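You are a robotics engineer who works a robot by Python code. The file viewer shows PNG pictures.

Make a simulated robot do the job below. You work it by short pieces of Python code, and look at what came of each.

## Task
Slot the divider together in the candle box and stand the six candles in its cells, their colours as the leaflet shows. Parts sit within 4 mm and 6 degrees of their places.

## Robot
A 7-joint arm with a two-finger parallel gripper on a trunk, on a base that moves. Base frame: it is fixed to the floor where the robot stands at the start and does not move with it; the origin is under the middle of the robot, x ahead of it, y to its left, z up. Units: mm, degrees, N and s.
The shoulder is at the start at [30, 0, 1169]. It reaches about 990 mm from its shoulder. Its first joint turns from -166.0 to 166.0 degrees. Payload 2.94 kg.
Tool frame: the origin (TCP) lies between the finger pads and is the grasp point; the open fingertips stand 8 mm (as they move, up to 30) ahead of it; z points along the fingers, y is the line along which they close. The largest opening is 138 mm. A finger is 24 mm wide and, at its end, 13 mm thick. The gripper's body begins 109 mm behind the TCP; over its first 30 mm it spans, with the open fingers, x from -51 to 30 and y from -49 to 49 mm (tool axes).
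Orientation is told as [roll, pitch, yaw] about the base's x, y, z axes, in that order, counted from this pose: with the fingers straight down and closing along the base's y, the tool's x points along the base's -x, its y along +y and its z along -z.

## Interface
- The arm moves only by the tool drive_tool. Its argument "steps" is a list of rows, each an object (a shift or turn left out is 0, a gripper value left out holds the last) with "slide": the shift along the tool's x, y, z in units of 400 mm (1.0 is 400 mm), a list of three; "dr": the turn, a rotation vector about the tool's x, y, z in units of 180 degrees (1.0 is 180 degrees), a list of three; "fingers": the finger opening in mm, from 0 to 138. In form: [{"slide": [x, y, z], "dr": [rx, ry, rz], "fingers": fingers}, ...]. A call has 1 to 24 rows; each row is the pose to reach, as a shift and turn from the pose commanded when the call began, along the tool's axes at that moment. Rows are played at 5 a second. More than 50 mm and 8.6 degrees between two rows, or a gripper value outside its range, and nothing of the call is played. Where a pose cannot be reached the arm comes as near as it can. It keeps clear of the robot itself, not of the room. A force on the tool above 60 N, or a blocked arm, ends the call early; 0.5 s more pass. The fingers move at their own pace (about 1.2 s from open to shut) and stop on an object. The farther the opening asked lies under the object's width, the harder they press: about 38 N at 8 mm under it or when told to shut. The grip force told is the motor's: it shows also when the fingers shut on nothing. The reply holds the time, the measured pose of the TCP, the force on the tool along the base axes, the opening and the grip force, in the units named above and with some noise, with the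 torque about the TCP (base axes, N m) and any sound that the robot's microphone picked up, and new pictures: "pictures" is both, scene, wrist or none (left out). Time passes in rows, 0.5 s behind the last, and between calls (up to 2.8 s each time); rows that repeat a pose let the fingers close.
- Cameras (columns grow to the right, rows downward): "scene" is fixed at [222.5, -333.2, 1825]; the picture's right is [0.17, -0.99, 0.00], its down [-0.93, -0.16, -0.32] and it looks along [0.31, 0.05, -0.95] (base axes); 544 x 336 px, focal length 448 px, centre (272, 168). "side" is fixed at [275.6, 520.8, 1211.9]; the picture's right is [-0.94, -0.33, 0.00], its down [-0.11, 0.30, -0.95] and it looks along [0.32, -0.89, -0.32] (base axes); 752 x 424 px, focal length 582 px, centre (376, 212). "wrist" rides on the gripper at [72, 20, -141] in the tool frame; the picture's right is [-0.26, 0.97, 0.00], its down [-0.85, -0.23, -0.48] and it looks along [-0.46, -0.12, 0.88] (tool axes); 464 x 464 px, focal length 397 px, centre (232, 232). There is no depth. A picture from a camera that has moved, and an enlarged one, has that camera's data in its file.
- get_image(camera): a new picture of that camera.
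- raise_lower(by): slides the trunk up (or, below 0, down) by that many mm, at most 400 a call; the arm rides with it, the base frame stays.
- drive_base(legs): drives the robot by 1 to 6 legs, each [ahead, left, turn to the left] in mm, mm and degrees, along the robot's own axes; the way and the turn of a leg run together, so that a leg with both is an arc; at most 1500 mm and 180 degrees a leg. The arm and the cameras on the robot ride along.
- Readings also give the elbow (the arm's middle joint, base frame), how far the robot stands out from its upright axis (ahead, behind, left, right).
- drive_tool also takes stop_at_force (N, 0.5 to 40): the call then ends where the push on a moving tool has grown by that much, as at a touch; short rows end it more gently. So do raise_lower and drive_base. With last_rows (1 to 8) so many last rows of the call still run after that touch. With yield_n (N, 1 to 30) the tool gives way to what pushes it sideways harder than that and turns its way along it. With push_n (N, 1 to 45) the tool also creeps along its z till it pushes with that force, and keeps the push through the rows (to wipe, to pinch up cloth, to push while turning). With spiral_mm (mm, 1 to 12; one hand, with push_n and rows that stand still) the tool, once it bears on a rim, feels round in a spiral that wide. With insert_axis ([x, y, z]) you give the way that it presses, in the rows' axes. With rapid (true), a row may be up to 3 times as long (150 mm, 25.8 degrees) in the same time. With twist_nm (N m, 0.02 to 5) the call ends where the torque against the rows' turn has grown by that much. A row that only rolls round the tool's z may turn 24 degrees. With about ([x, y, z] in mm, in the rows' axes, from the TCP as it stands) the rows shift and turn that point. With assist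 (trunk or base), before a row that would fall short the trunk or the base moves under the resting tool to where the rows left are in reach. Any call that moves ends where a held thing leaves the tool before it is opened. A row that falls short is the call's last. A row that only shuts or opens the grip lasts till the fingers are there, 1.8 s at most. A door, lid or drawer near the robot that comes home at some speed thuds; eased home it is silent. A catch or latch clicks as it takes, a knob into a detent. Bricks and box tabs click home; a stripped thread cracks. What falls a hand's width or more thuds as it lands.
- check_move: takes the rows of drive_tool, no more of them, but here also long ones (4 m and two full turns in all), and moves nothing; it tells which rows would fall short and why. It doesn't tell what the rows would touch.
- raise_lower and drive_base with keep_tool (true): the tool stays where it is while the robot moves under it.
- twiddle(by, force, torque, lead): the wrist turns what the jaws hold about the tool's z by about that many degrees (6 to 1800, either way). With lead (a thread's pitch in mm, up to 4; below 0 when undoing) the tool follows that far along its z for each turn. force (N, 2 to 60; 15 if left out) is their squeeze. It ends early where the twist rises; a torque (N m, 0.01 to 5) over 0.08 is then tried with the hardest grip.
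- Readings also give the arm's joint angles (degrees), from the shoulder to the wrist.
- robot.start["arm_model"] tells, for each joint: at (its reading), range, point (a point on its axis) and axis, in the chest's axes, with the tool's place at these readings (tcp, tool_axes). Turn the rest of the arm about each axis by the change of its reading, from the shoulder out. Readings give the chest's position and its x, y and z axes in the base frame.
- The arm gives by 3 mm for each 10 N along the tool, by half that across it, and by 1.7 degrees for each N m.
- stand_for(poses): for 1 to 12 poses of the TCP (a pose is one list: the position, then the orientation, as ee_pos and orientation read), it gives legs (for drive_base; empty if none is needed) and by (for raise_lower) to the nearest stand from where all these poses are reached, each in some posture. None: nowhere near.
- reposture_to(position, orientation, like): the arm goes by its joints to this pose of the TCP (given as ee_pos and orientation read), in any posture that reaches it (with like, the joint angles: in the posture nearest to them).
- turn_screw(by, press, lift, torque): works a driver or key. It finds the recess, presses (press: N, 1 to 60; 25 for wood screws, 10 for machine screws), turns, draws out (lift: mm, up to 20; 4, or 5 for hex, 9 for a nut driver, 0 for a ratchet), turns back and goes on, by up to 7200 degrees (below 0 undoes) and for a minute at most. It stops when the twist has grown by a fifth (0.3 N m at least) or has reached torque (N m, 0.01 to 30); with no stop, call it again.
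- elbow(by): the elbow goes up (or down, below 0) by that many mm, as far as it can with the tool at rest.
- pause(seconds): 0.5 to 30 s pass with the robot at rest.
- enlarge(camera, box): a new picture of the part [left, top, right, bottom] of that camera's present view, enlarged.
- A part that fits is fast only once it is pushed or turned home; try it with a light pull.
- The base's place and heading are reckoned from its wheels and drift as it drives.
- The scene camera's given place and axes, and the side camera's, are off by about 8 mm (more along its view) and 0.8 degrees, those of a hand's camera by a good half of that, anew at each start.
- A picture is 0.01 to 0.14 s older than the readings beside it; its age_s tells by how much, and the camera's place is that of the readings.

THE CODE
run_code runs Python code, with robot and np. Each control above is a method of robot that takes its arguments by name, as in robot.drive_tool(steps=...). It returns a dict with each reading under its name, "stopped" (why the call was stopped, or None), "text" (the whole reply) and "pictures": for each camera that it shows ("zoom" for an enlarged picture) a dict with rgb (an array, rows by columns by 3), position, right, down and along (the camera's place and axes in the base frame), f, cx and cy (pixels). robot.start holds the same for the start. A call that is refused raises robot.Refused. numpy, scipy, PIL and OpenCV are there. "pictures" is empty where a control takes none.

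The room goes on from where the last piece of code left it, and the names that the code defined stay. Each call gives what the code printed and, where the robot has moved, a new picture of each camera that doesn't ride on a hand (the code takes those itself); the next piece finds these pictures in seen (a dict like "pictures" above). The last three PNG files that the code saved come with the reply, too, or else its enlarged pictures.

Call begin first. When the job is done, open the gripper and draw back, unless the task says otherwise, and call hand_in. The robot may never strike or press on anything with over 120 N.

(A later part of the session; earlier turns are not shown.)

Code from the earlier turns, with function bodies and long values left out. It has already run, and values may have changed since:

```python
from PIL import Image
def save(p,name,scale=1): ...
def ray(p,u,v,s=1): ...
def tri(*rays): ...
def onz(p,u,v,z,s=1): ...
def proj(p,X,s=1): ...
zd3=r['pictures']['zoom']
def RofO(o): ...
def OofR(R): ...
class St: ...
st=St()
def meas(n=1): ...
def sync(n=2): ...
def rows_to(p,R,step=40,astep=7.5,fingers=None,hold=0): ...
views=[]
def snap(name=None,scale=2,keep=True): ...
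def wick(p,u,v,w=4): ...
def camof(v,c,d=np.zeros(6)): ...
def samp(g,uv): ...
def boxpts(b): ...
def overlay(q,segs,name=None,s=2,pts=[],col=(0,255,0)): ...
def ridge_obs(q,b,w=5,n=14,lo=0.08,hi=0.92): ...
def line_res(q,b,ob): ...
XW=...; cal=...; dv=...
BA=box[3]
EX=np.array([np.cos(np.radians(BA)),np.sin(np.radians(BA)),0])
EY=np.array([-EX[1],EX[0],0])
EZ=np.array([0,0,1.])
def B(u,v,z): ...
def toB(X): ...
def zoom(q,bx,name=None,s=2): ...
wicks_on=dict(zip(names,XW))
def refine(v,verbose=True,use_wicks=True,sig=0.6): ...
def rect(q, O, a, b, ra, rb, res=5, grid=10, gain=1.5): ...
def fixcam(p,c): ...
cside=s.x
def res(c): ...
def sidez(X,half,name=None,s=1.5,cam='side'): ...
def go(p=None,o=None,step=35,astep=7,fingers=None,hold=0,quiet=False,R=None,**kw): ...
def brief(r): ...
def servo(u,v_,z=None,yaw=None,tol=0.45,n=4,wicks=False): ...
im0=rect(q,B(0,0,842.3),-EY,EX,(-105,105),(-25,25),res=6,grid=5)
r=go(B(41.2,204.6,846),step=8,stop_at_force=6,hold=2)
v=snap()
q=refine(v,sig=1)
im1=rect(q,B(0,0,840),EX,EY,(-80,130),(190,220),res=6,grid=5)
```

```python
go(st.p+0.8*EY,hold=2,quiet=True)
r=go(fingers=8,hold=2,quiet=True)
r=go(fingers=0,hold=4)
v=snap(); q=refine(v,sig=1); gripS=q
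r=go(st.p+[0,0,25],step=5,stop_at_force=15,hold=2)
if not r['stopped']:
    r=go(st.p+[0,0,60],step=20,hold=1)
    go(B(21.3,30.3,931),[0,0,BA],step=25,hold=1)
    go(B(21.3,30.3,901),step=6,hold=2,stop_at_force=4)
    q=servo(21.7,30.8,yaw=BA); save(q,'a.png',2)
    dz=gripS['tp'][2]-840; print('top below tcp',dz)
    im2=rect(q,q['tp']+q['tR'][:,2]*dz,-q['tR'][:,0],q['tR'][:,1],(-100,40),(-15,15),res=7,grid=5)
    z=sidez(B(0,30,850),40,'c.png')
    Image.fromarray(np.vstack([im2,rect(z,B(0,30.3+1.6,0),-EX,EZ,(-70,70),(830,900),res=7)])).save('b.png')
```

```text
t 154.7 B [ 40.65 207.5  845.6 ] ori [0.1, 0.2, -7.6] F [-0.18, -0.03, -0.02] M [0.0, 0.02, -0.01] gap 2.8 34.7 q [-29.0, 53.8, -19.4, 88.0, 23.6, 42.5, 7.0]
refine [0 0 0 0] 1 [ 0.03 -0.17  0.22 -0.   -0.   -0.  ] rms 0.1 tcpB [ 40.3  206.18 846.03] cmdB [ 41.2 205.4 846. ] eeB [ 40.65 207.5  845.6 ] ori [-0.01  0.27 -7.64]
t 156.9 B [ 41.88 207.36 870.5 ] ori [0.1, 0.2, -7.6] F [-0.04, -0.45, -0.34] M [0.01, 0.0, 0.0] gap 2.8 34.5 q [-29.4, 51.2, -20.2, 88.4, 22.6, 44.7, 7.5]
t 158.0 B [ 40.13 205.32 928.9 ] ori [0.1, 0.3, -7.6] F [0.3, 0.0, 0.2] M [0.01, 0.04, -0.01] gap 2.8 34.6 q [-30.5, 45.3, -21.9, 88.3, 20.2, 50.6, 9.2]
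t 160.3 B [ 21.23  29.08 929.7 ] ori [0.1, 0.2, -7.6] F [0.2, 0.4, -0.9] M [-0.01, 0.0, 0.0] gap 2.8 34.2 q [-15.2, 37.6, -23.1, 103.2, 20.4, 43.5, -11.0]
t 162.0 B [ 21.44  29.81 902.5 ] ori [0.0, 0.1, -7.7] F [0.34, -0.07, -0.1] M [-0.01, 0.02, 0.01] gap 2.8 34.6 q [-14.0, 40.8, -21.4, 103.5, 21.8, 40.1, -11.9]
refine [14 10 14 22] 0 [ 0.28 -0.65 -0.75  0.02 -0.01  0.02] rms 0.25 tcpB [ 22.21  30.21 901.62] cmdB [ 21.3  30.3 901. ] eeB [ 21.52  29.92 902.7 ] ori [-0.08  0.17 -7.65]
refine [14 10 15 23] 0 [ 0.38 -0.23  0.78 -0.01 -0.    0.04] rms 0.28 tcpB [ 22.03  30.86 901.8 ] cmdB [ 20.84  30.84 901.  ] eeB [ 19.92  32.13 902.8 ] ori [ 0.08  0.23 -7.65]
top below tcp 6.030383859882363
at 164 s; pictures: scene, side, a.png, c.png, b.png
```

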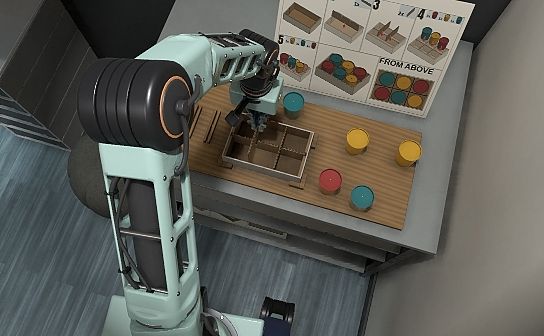

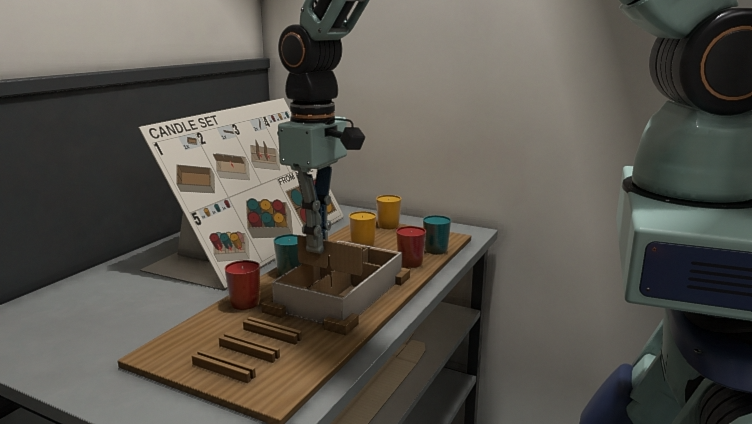

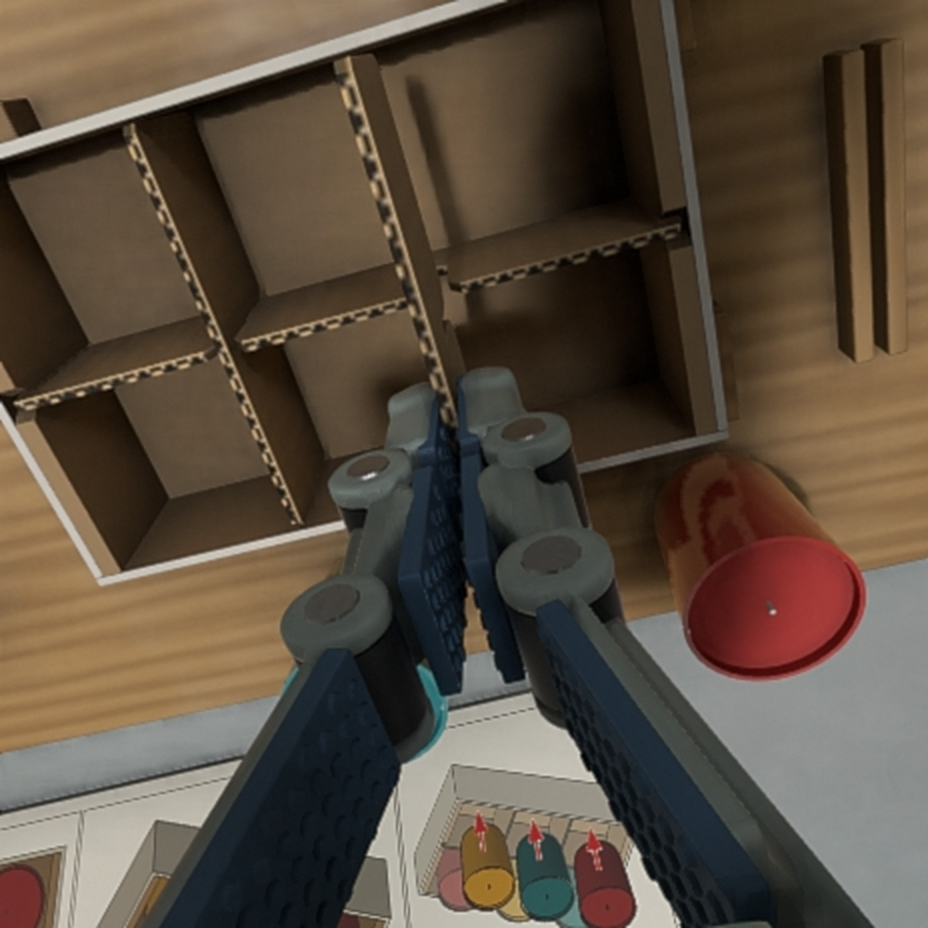

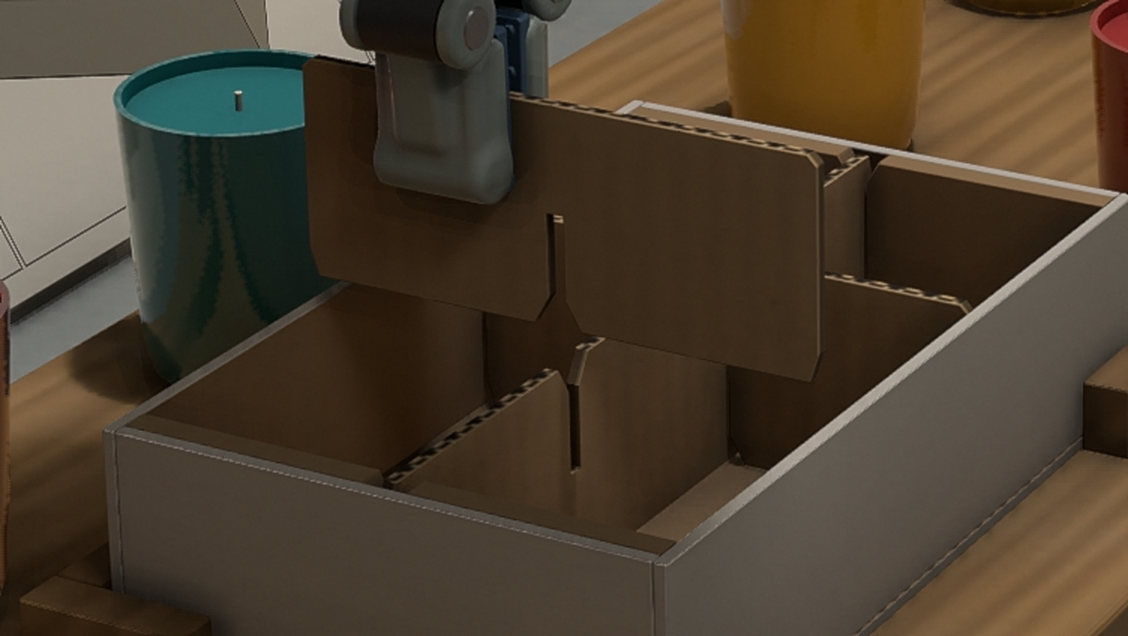

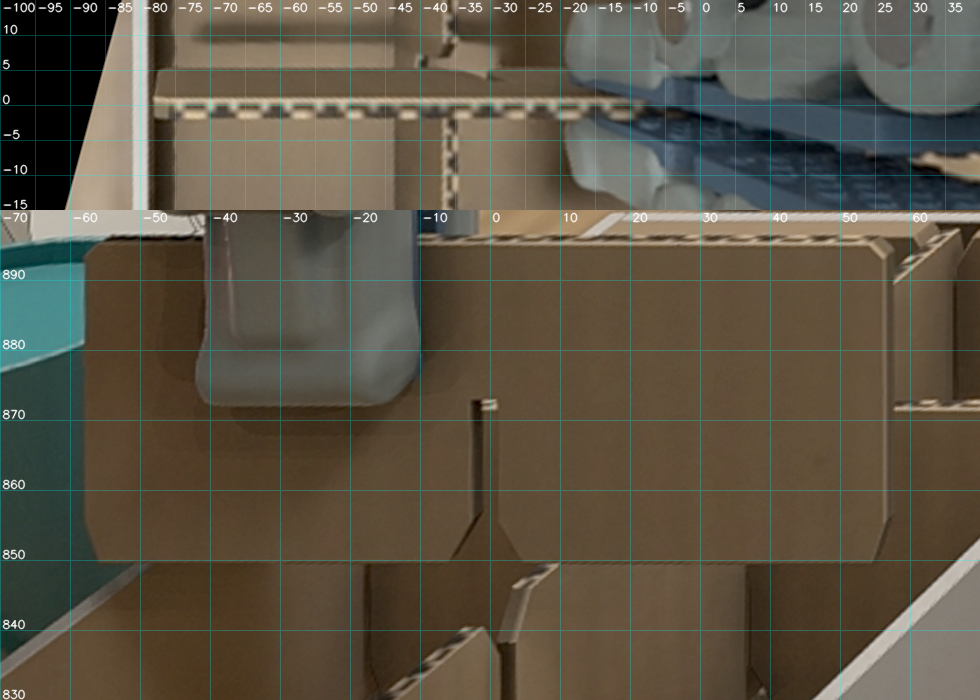

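```python
r=go(st.p-[0,0,20]-0.3*EX,step=2,hold=2,stop_at_force=5)
v=snap(keep=False); q=refine(v,sig=1.2,use_wicks=False)
if not r['stopped']:
    r=go(st.p-[0,0,22],step=2,hold=2,stop_at_force=6)
    v=snap(keep=False); q=refine(v,sig=1.2,use_wicks=False)
if not r['stopped']:
    r=go(st.p-[0,0,14],step=1,hold=2,stop_at_force=5)
v=snap('b.png',keep=False); q=refine(v,sig=1.2,use_wicks=False)
z=sidez(B(0,10,840),45,'c.png')
```

```text
t 166.7 B [ 19.85  31.11 881.2 ] ori [0.0, 0.2, -7.6] F [-0.01, 0.06, -0.13] M [-0.02, 0.01, 0.0] gap 2.8 34.4 q [-13.2, 43.0, -20.2, 103.7, 22.7, 37.6, -12.5]
refine [14  6 12 23] 0 [ 0.48 -0.01 -0.6  -0.03 -0.    0.01] rms 0.59 tcpB [ 21.11  31.26 880.56] cmdB [ 20.54  30.84 881.  ] eeB [ 19.75  31.1  881.1 ] ori [ 0.08  0.21 -7.7 ]
t 170.1 B [ 20.43  31.29 858.2 ] ori [0.0, 0.2, -7.6] F [0.17, -0.1, -0.51] M [0.02, 0.01, 0.0] gap 2.8 34.8 q [-13.2, 45.7, -20.1, 103.4, 25.1, 35.6, -14.4]
refine [12  1  0 21] 0 [ 0.06 -0.93 -0.72 -0.02  0.    0.04] rms 0.42 tcpB [ 21.02  30.88 858.46] cmdB [ 20.54  30.84 859.  ] eeB [ 20.33  31.28 858.2 ] ori [ 0.02  0.05 -7.69]
t 174.0 B [ 18.2  31.4 847.9] ori [0.0, 0.2, -7.6] F [0.4, 0.4, 1.2] M [0.03, 0.01, -0.02] gap 2.8 35.2 q [-12.7, 46.8, -19.5, 103.3, 25.5, 34.5, -14.7]
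   >> stopped in row 14: the force on the tool changed by as much as was asked; the commanded pose now lies on the row's line, as far along as the tool got
refine [13  0  0 18] 0 [-0.98  0.23 -0.64 -0.01 -0.    0.03] rms 0.5 tcpB [ 20.07  30.83 849.04] cmdB [ 20.54  30.84 847.9 ] eeB [ 18.2  31.4 847.8] ori [ 0.06  0.11 -7.59]
at 175 s; pictures: scene, side, b.png, c.png
```

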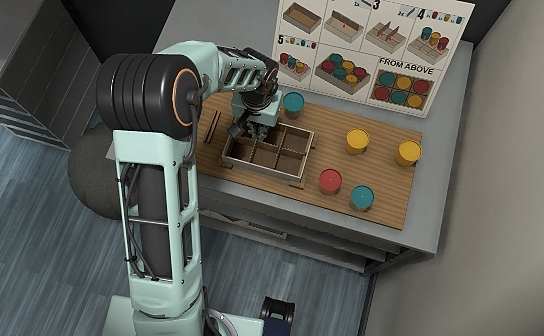

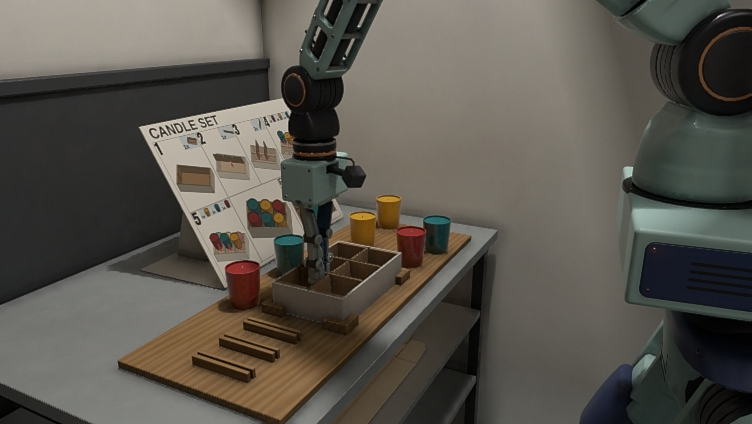

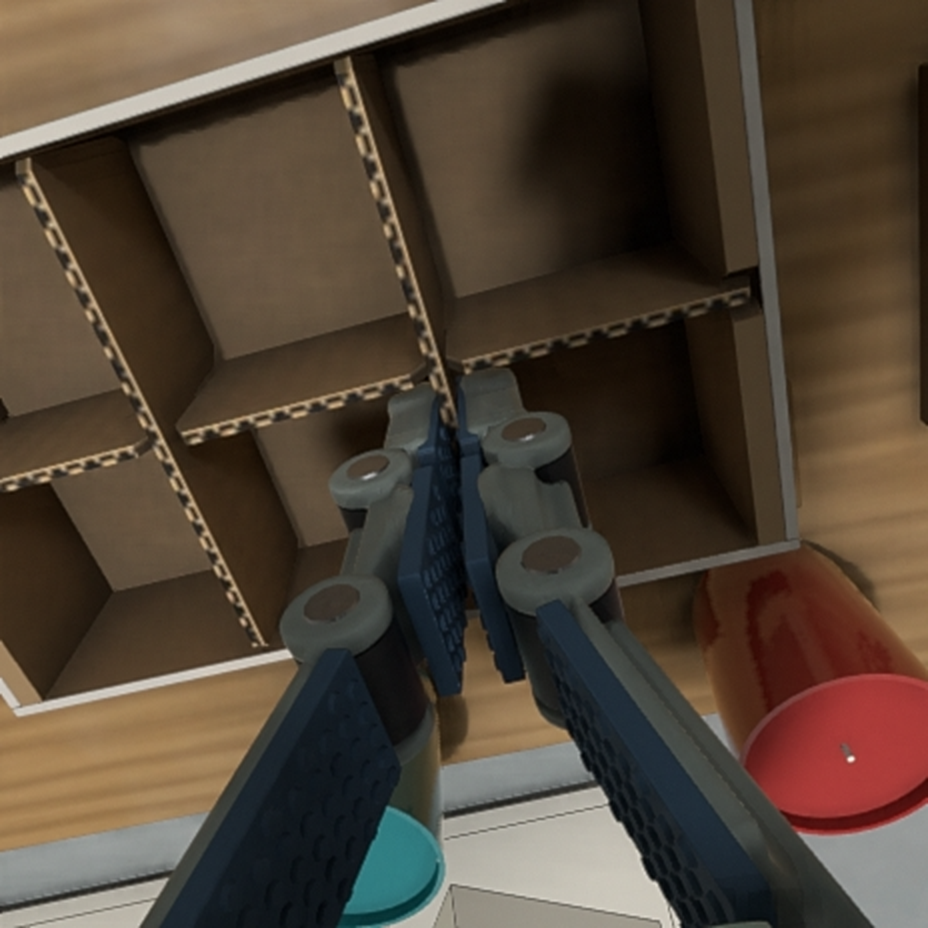

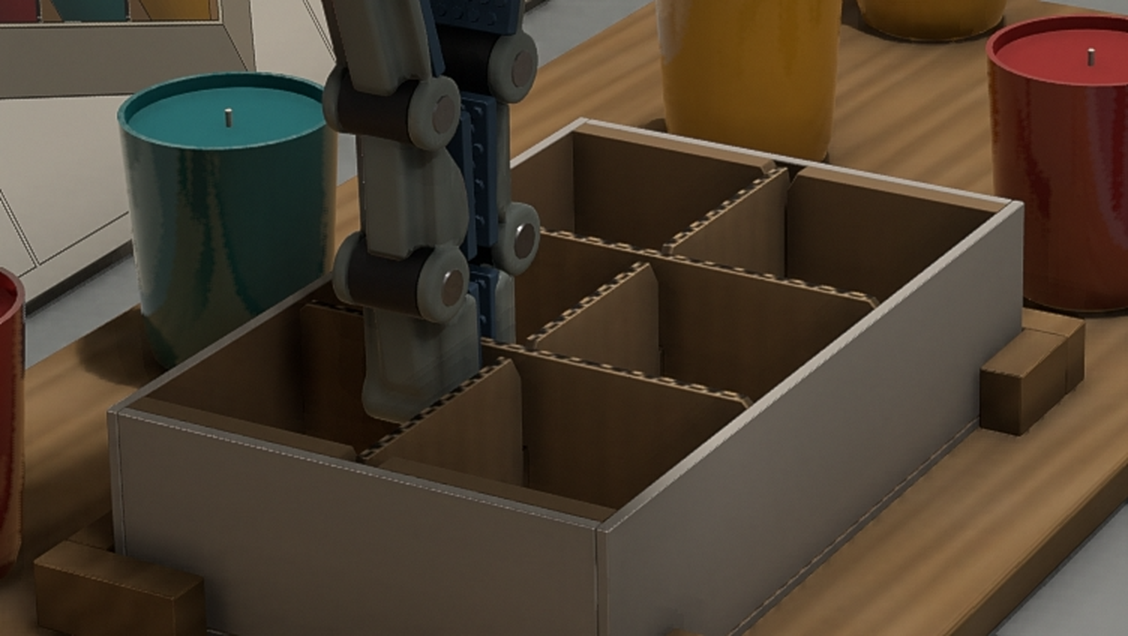

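```python
go(fingers=16,hold=3,quiet=True)
go(st.p+[0,0,40],step=6,stop_at_force=6)
go(B(10,-20,975),[0,0,BA+15],fingers=138,hold=3)
v=snap('a.png'); q=refine(v,sig=1.2,use_wicks=False)
Image.fromarray(rect(q,B(0,0,842.3),-EY,EX,(-105,105),(-68,68),res=6,grid=10)).save('b.png')
z=fixcam(zd3,cside)
X=XW[5].copy(); X[2]=0
d=X-z['position']; d[2]=0; d/=np.linalg.norm(d); a=np.cross(d,EZ)
im=rect(z,X,a,EZ,(-35,35),(780,875),res=8,grid=5)
im2=rect(camof(views[10],cal,dv[10]),XW[5]*[1,1,0]+[0,0,857.3],-EY,EX,(-35,35),(-47.5,47.5),res=8,grid=5)
Image.fromarray(np.hstack([im,im2])).save('c.png')
```

```text
t 177.8 B [ 20.95  31.16 889.2 ] ori [0.0, 0.2, -7.6] F [-0.2, 0.6, -0.6] M [0.0, 0.0, 0.0] gap 16.0 0.0 q [-14.1, 42.2, -21.5, 103.6, 23.2, 38.7, -13.0]
t 179.0 B [  7.65 -18.93 976.6 ] ori [0.1, 0.3, 7.2] F [-0.04, -0.22, 0.28] M [0.0, -0.04, -0.05] gap 137.5 0.0 q [-8.9, 30.4, -21.8, 105.5, 14.8, 47.3, -27.7]
refine [23 24 19 24] 0 [ 1.12 -0.23  0.09 -0.   -0.01 -0.04] rms 0.3 tcpB [  8.26 -20.11 976.71] cmdB [ 10. -20. 975.] eeB [  8.02 -18.68 976.5 ] ori [0.15 0.3  7.24]
at 180 s; pictures: scene, side, a.png, b.png, c.png
```

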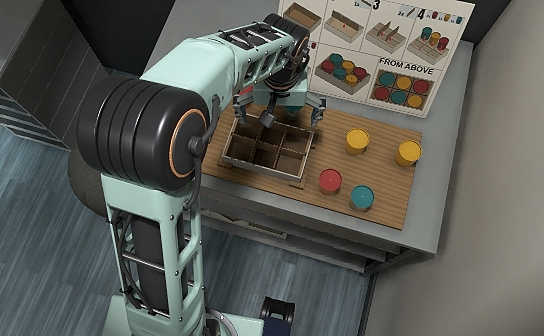

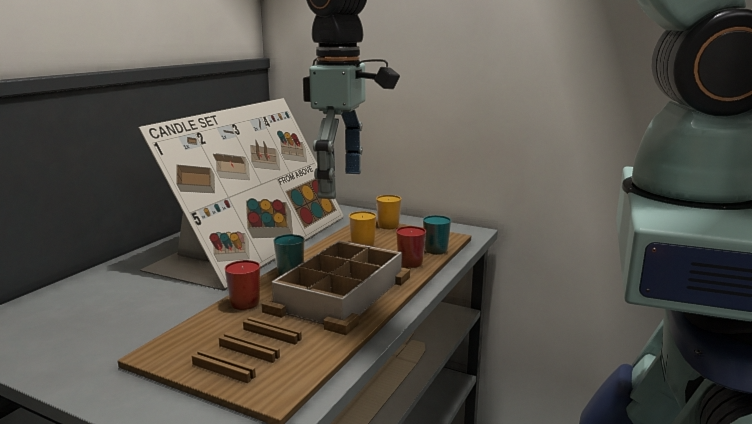

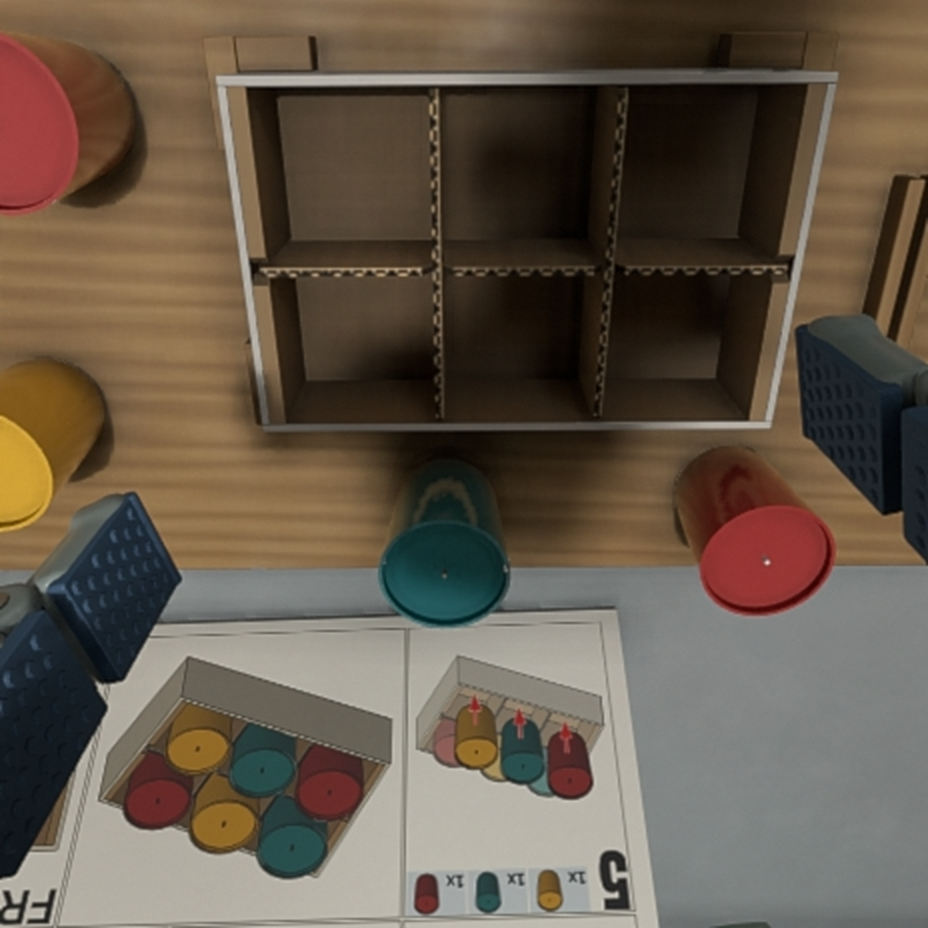

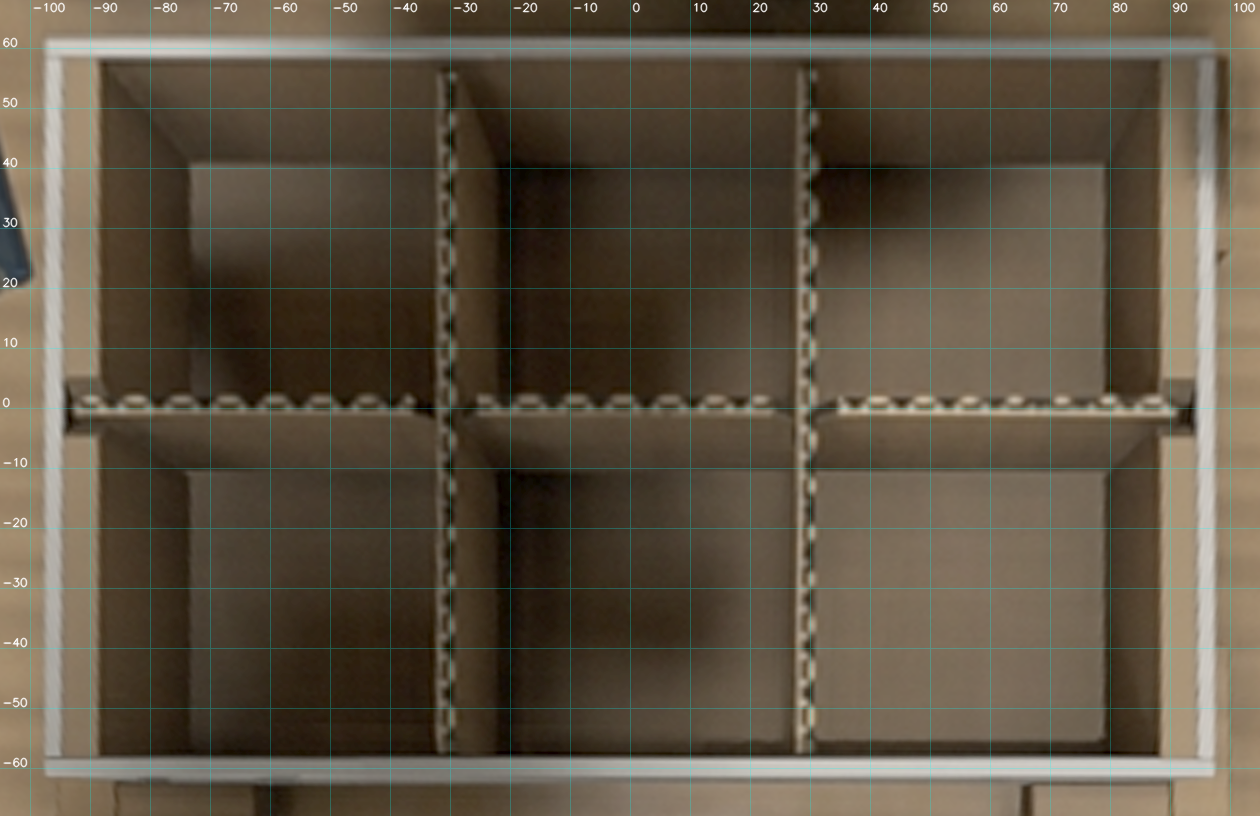

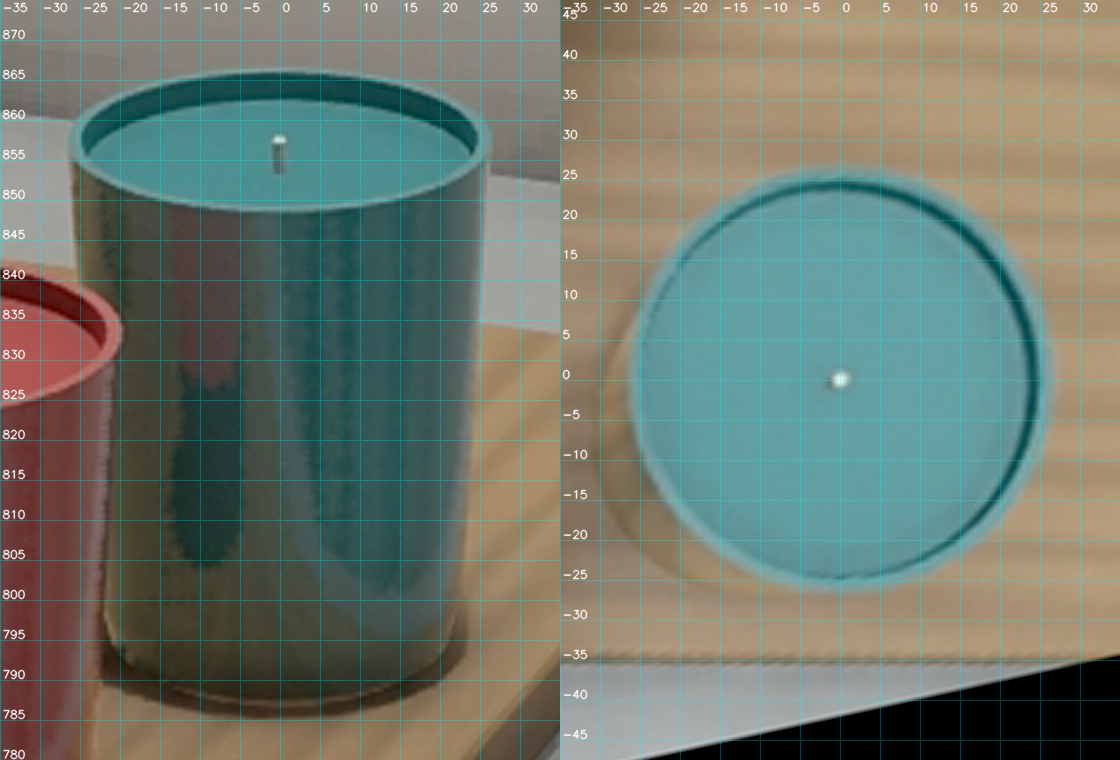

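```python
ZC=857.4; YOFF=-0.6
def find_wick(q,X,w=7):
    uv=proj(q,X); p,m=wick(q,*uv,w=w); P=onz(q,*p,X[2]); return P,m
def approach(n,yaw,zhi=955):
    X=wicks_on[n].copy(); X[2]=ZC
    if st.p[2]<zhi-1: go([st.p[0],st.p[1],zhi],step=15,quiet=True)
    r=go([X[0],X[1],zhi],[0,0,yaw],step=30,fingers=74,quiet=True)
    if r['stopped']: return
    go([X[0],X[1],905],step=15,hold=2,quiet=True)
    for z in (905,873.2):
        if z<900:
            r=go([st.p[0],st.p[1],z],step=5,hold=2,stop_at_force=5,quiet=True)
            if r['stopped']: return
        for it in range(3):
            v=snap(keep=False); q=camof(v,cal); P,m=find_wick(q,X)
            e=P-(q['tp']+q['tR'][:,1]*YOFF); e[2]=0
            print(z,'wick',toB(P),m,'err',e,'tcp z',q['tp'][2].round(1),v['ee'][2])
            if m<40 or np.linalg.norm(e)>6: print('CHECK'); return q
            if np.linalg.norm(e)<(1.2 if z>900 else 0.8) or it==2: break
            go(st.p+0.8*e,hold=2,quiet=True)
    return q
q=approach('T1',BA+20); save(q,'a.png',2)
z=sidez(st.p-[0,0,20],45,'c.png')
```

```text
905 wick [116.32 -27.37 857.4 ] 254.0 err [-0.41 -0.06  0.  ] tcp z 907.2 907.2
873.2 wick [118.07 -28.45 857.4 ] 201.0 err [-0.31  0.4   0.  ] tcp z 874.2 873.9
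at 185 s; pictures: scene, side, a.png, c.png
```

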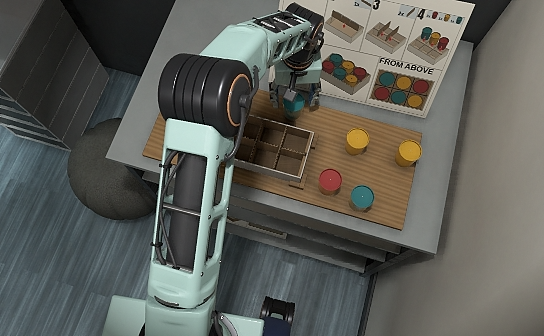

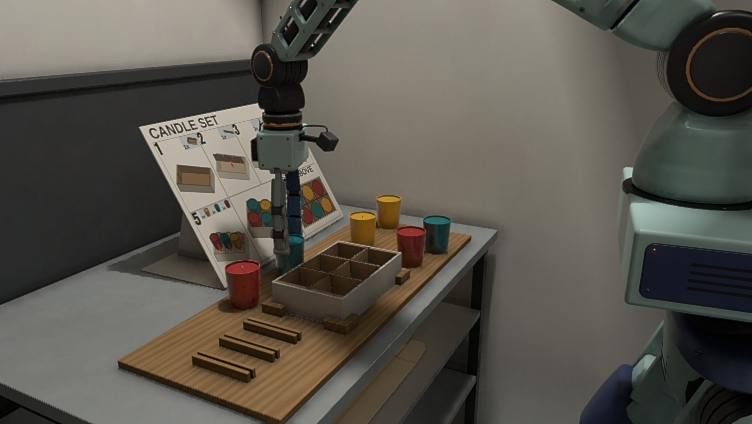

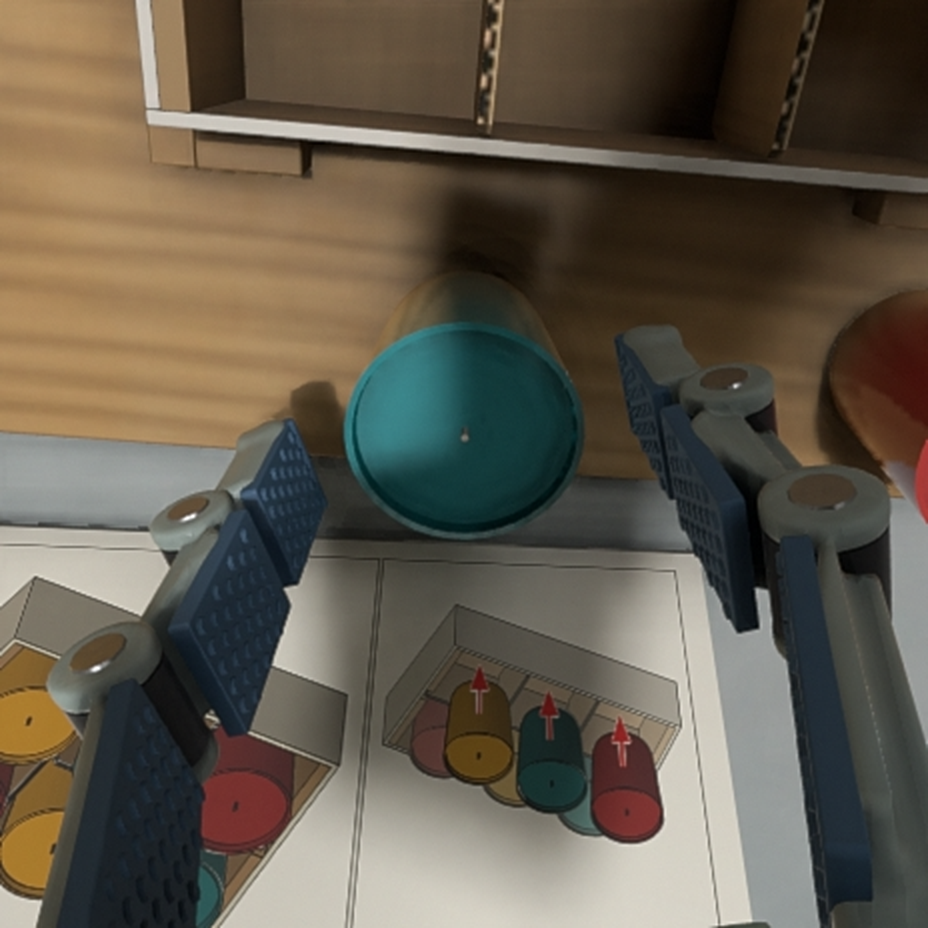

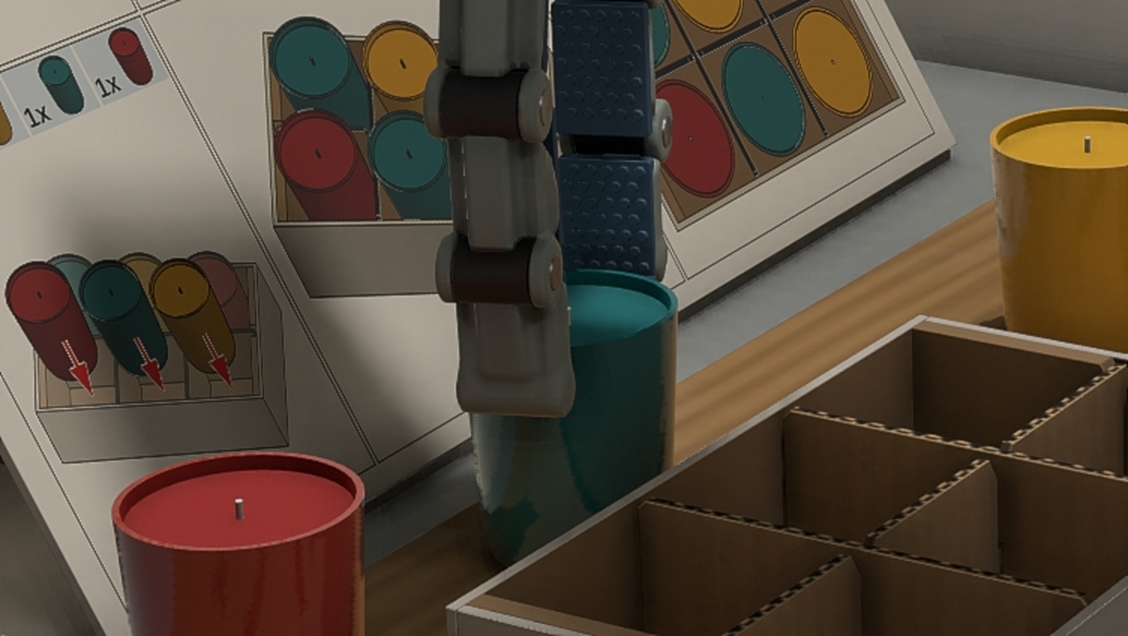

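```python
def inhand(q,dz):
    X=q['tp']+q['tR']@np.array([0,YOFF,dz]); uv=proj(q,X); p,m=wick(q,*uv,w=7)
    o,d=ray(q,*p); ol=q['tR'].T@(o-q['tp']); dl=q['tR'].T@d
    return ol+dl*(dz-ol[2])/dl[2],m
def grip():
    go(fingers=58,hold=2,quiet=True)
    r=go(fingers=45,hold=4)
    v=snap(keep=False); q=camof(v,cal); st.dz=(q['tp'][2]+v['ee'][2])/2-ZC
    print('in hand',inhand(q,st.dz))
    r=go(st.p+[0,0,15],step=4,hold=3,quiet=False)
    v=snap(keep=False); q=camof(v,cal); st.ih,m=inhand(q,st.dz); print('lifted',st.ih,m)
    return q
go(st.p-[0,0,0.8],hold=1,quiet=True)
q=grip(); save(q,'a.png',2)
z=sidez(st.p-[0,0,35],45,'c.png')
```

```text
t 188.5 B [117.93 -26.64 872.6 ] ori [-0.2, 0.1, 12.2] F [-0.04, 0.49, 0.07] M [-0.02, -0.01, 0.02] gap 52.4 29.2 q [-2.0, 54.2, -17.2, 80.2, 18.3, 48.5, -32.8]
in hand (array([-0.66, -0.71, 15.98]), np.float64(173.0))
t 190.6 B [118.31 -27.2  888.5 ] ori [-0.2, 0.1, 12.2] F [-0.29, -0.19, -1.37] M [0.0, 0.0, 0.0] gap 52.4 29.4 q [-2.1, 52.8, -17.4, 79.9, 17.8, 50.0, -32.5]
lifted [-0.66 -0.71 15.98] 169.0
at 191 s; pictures: scene, side, a.png, c.png
```

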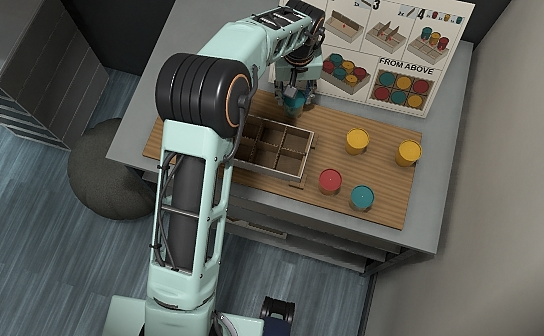

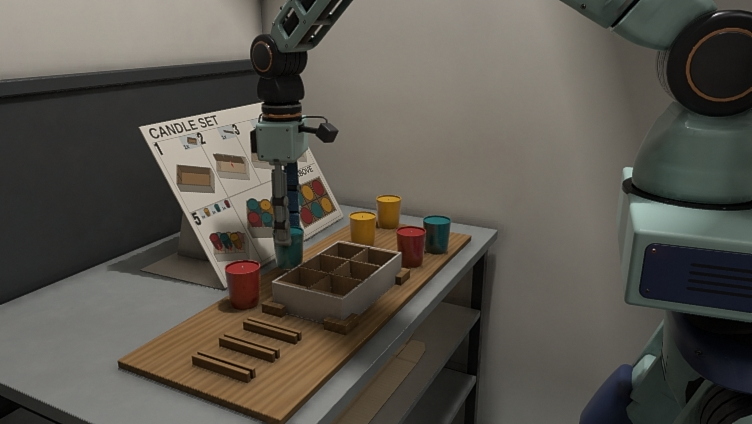

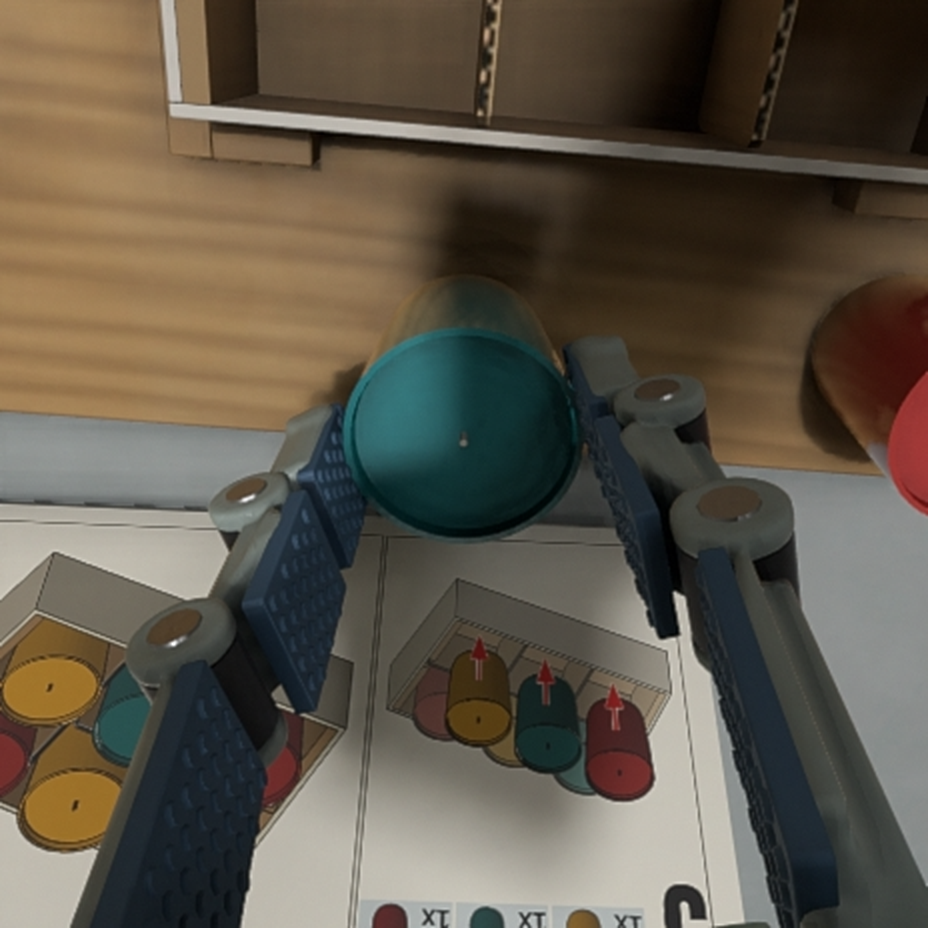

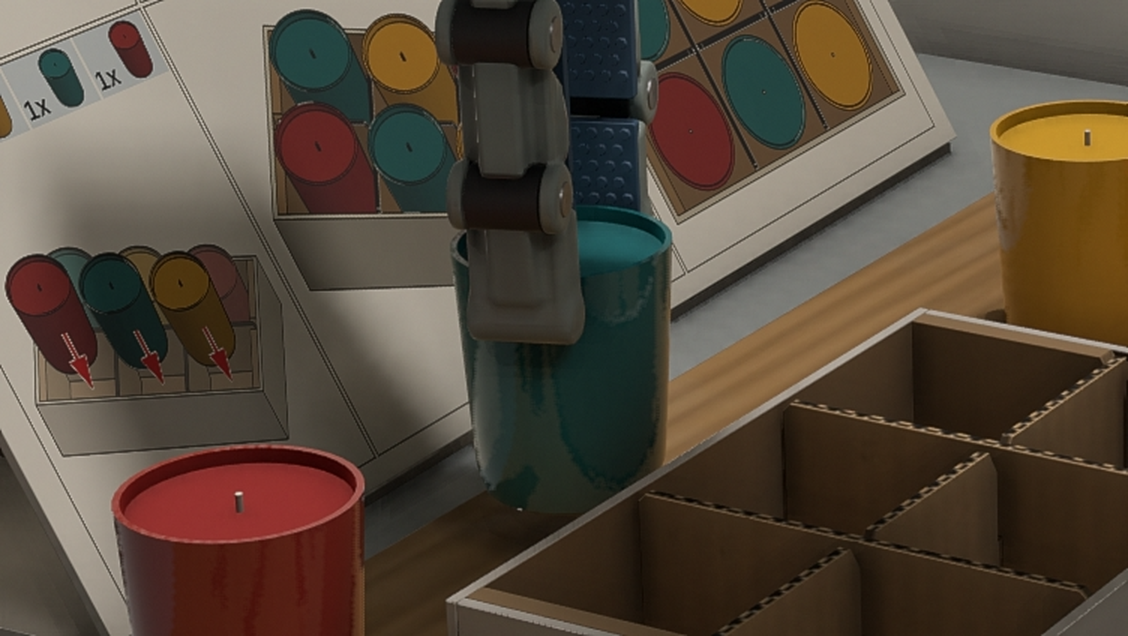

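```python
def hover(u,v_,yaw,zhi=958):
    go([st.p[0],st.p[1],zhi],step=14,quiet=True)
    R=RofO([0,0,yaw]); T=B(u,v_,0)-R@np.array([st.ih[0],st.ih[1],0]); T[2]=0; st.T=toB(T); st.yaw=yaw
    r=go([T[0],T[1],zhi],R=R,step=22,astep=6,hold=1,quiet=True)
    if r['stopped']: return
    r=go([T[0],T[1],st.dz+63.4+850],step=5,hold=2,stop_at_force=4,quiet=True)
    if r['stopped']: return
    q=servo(st.T[0],st.T[1],tol=0.7,n=3)
    print('in hand',inhand(q,st.dz),'target',st.T)
    return q
def lower():
    r=go([st.p[0],st.p[1],st.dz+860+14],step=4,hold=2,stop_at_force=4)
    if r['stopped']: return
    q=servo(st.T[0],st.T[1],tol=0.6,n=3)
    r=go([st.p[0],st.p[1],st.dz+860+4],step=3,hold=1,stop_at_force=4,quiet=True)
    if not r['stopped']: r=go([st.p[0],st.p[1],st.dz+860-3.5],step=0.8,hold=2,stop_at_force=3)
    v=snap(keep=False); q=refine(v,sig=1.2,use_wicks=False); ih,m=inhand(q,st.dz)
    print('in hand',ih,'wick in box',toB(q['tp']+q['tR']@ih),st.last.get('mean force'))
    return q
q=hover(30,60.3,BA+20); save(q,'a.png',2)
z=sidez(B(30,60,860),45,'c.png')
```

```text
refine [13  0  0 16] 0 [-0.27  0.35 -0.08  0.    0.    0.  ] rms 0.33 tcpB [ 29.22  61.44 930.96] cmdB [ 29.14  60.74 929.38] eeB [ 28.72  61.45 929.8 ] ori [ 0.1   0.3  12.64]
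in hand (array([-0.65, -0.7 , 15.98]), np.float64(173.0)) target [29.14 60.74  0.  ]
at 197 s; pictures: scene, side, a.png, c.png
```

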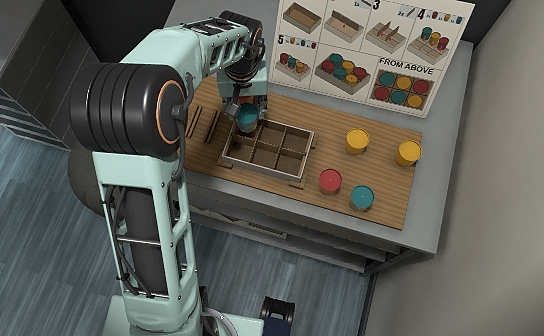

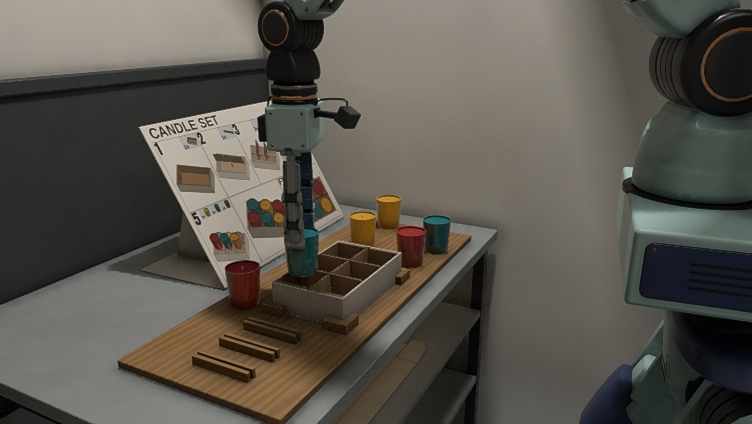

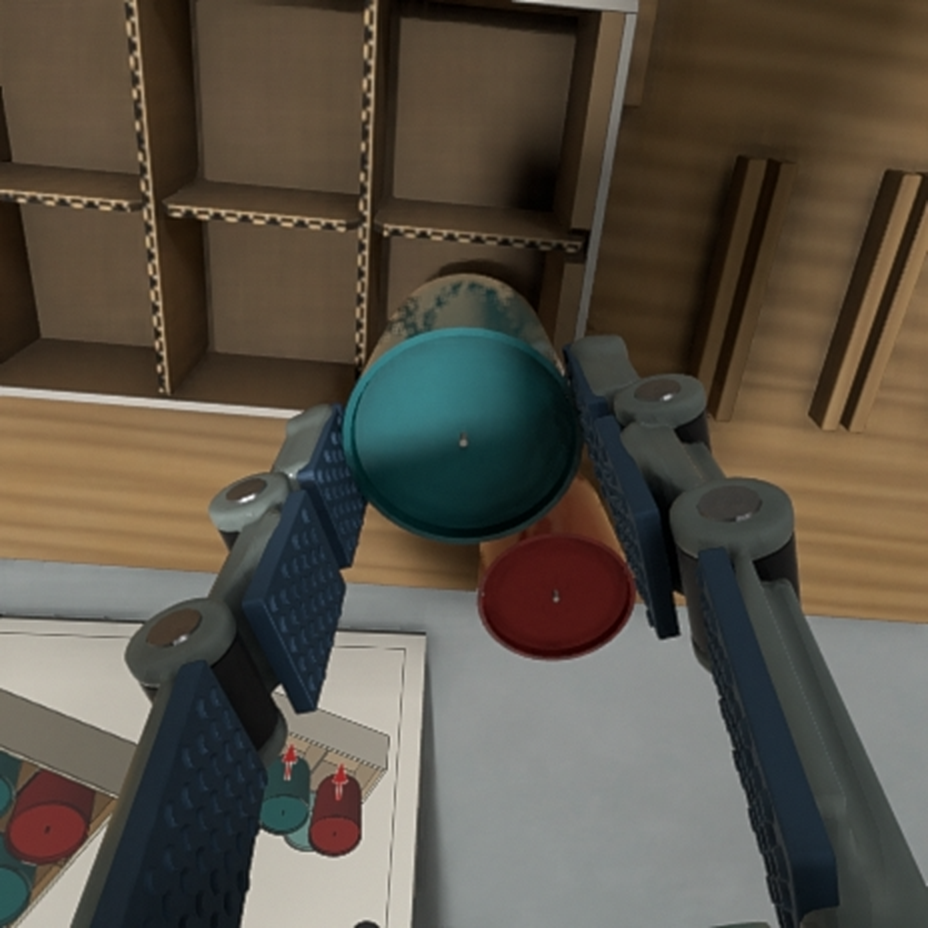

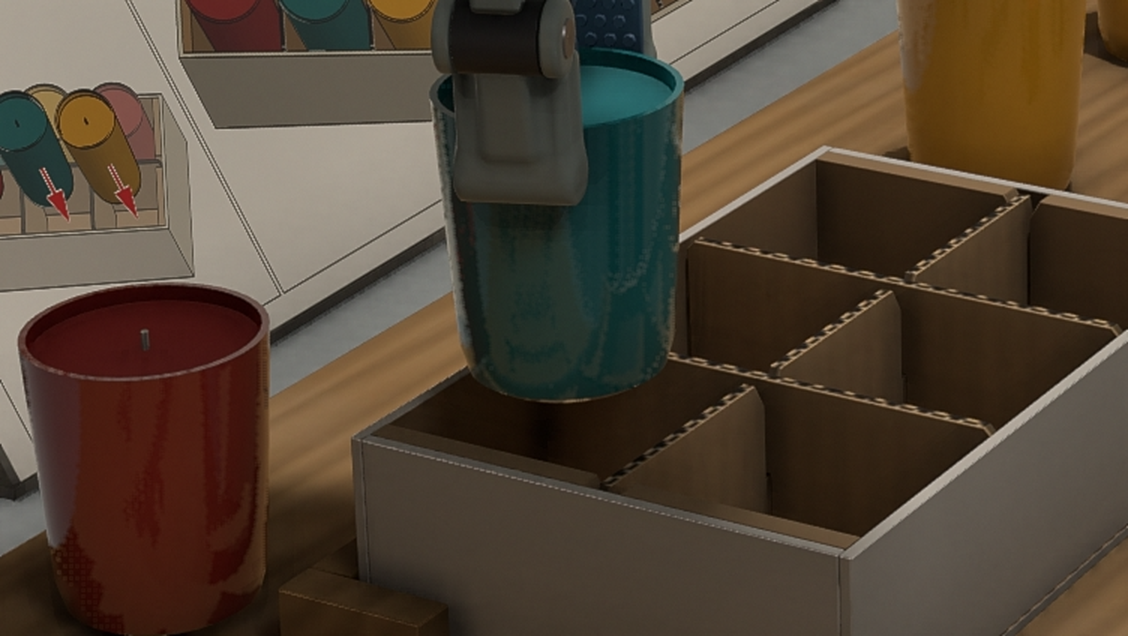

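```python
q=lower(); save(q,'a.png',2)
z=sidez(B(30,60,850),40,'c.png')
```

```text
t 199.7 B [ 26.67  60.98 891.6 ] ori [0.2, 0.5, 12.7] F [-0.46, 0.11, -1.34] M [0.01, -0.01, -0.01] gap 52.4 29.5 q [-13.2, 42.3, -16.3, 101.0, 17.3, 39.6, -25.1]
refine [ 9  0  0 12] 0 [-0.6   0.42 -0.26  0.    0.   -0.  ] rms 0.2 tcpB [ 28.81  60.73 890.35] cmdB [ 29.14  60.74 889.98] eeB [ 26.67  60.98 891.7 ] ori [ 0.13  0.32 12.66]
t 204.2 B [ 28.84  61.37 875.6 ] ori [0.1, 0.5, 12.7] F [0.1, 0.1, -0.3] M [0.0, -0.01, 0.04] gap 52.4 29.1 q [-12.8, 43.9, -15.6, 100.8, 17.7, 38.0, -25.4]
   >> stopped in row 9: the force on the tool changed by as much as was asked; the commanded pose now lies on the row's line, as far along as the tool got
refine [ 7  0  0 12] 0 [-1.05 -0.24 -0.6   0.   -0.    0.  ] rms 0.25 tcpB [ 28.33  60.83 877.06] cmdB [ 29.14  60.74 875.6 ] eeB [ 28.84  61.37 875.6 ] ori [ 0.14  0.28 12.65]
in hand [-0.64 -0.7  15.98] wick in box [ 29.08  60.41 861.07] None
at 205 s; pictures: scene, side, a.png, c.png
```

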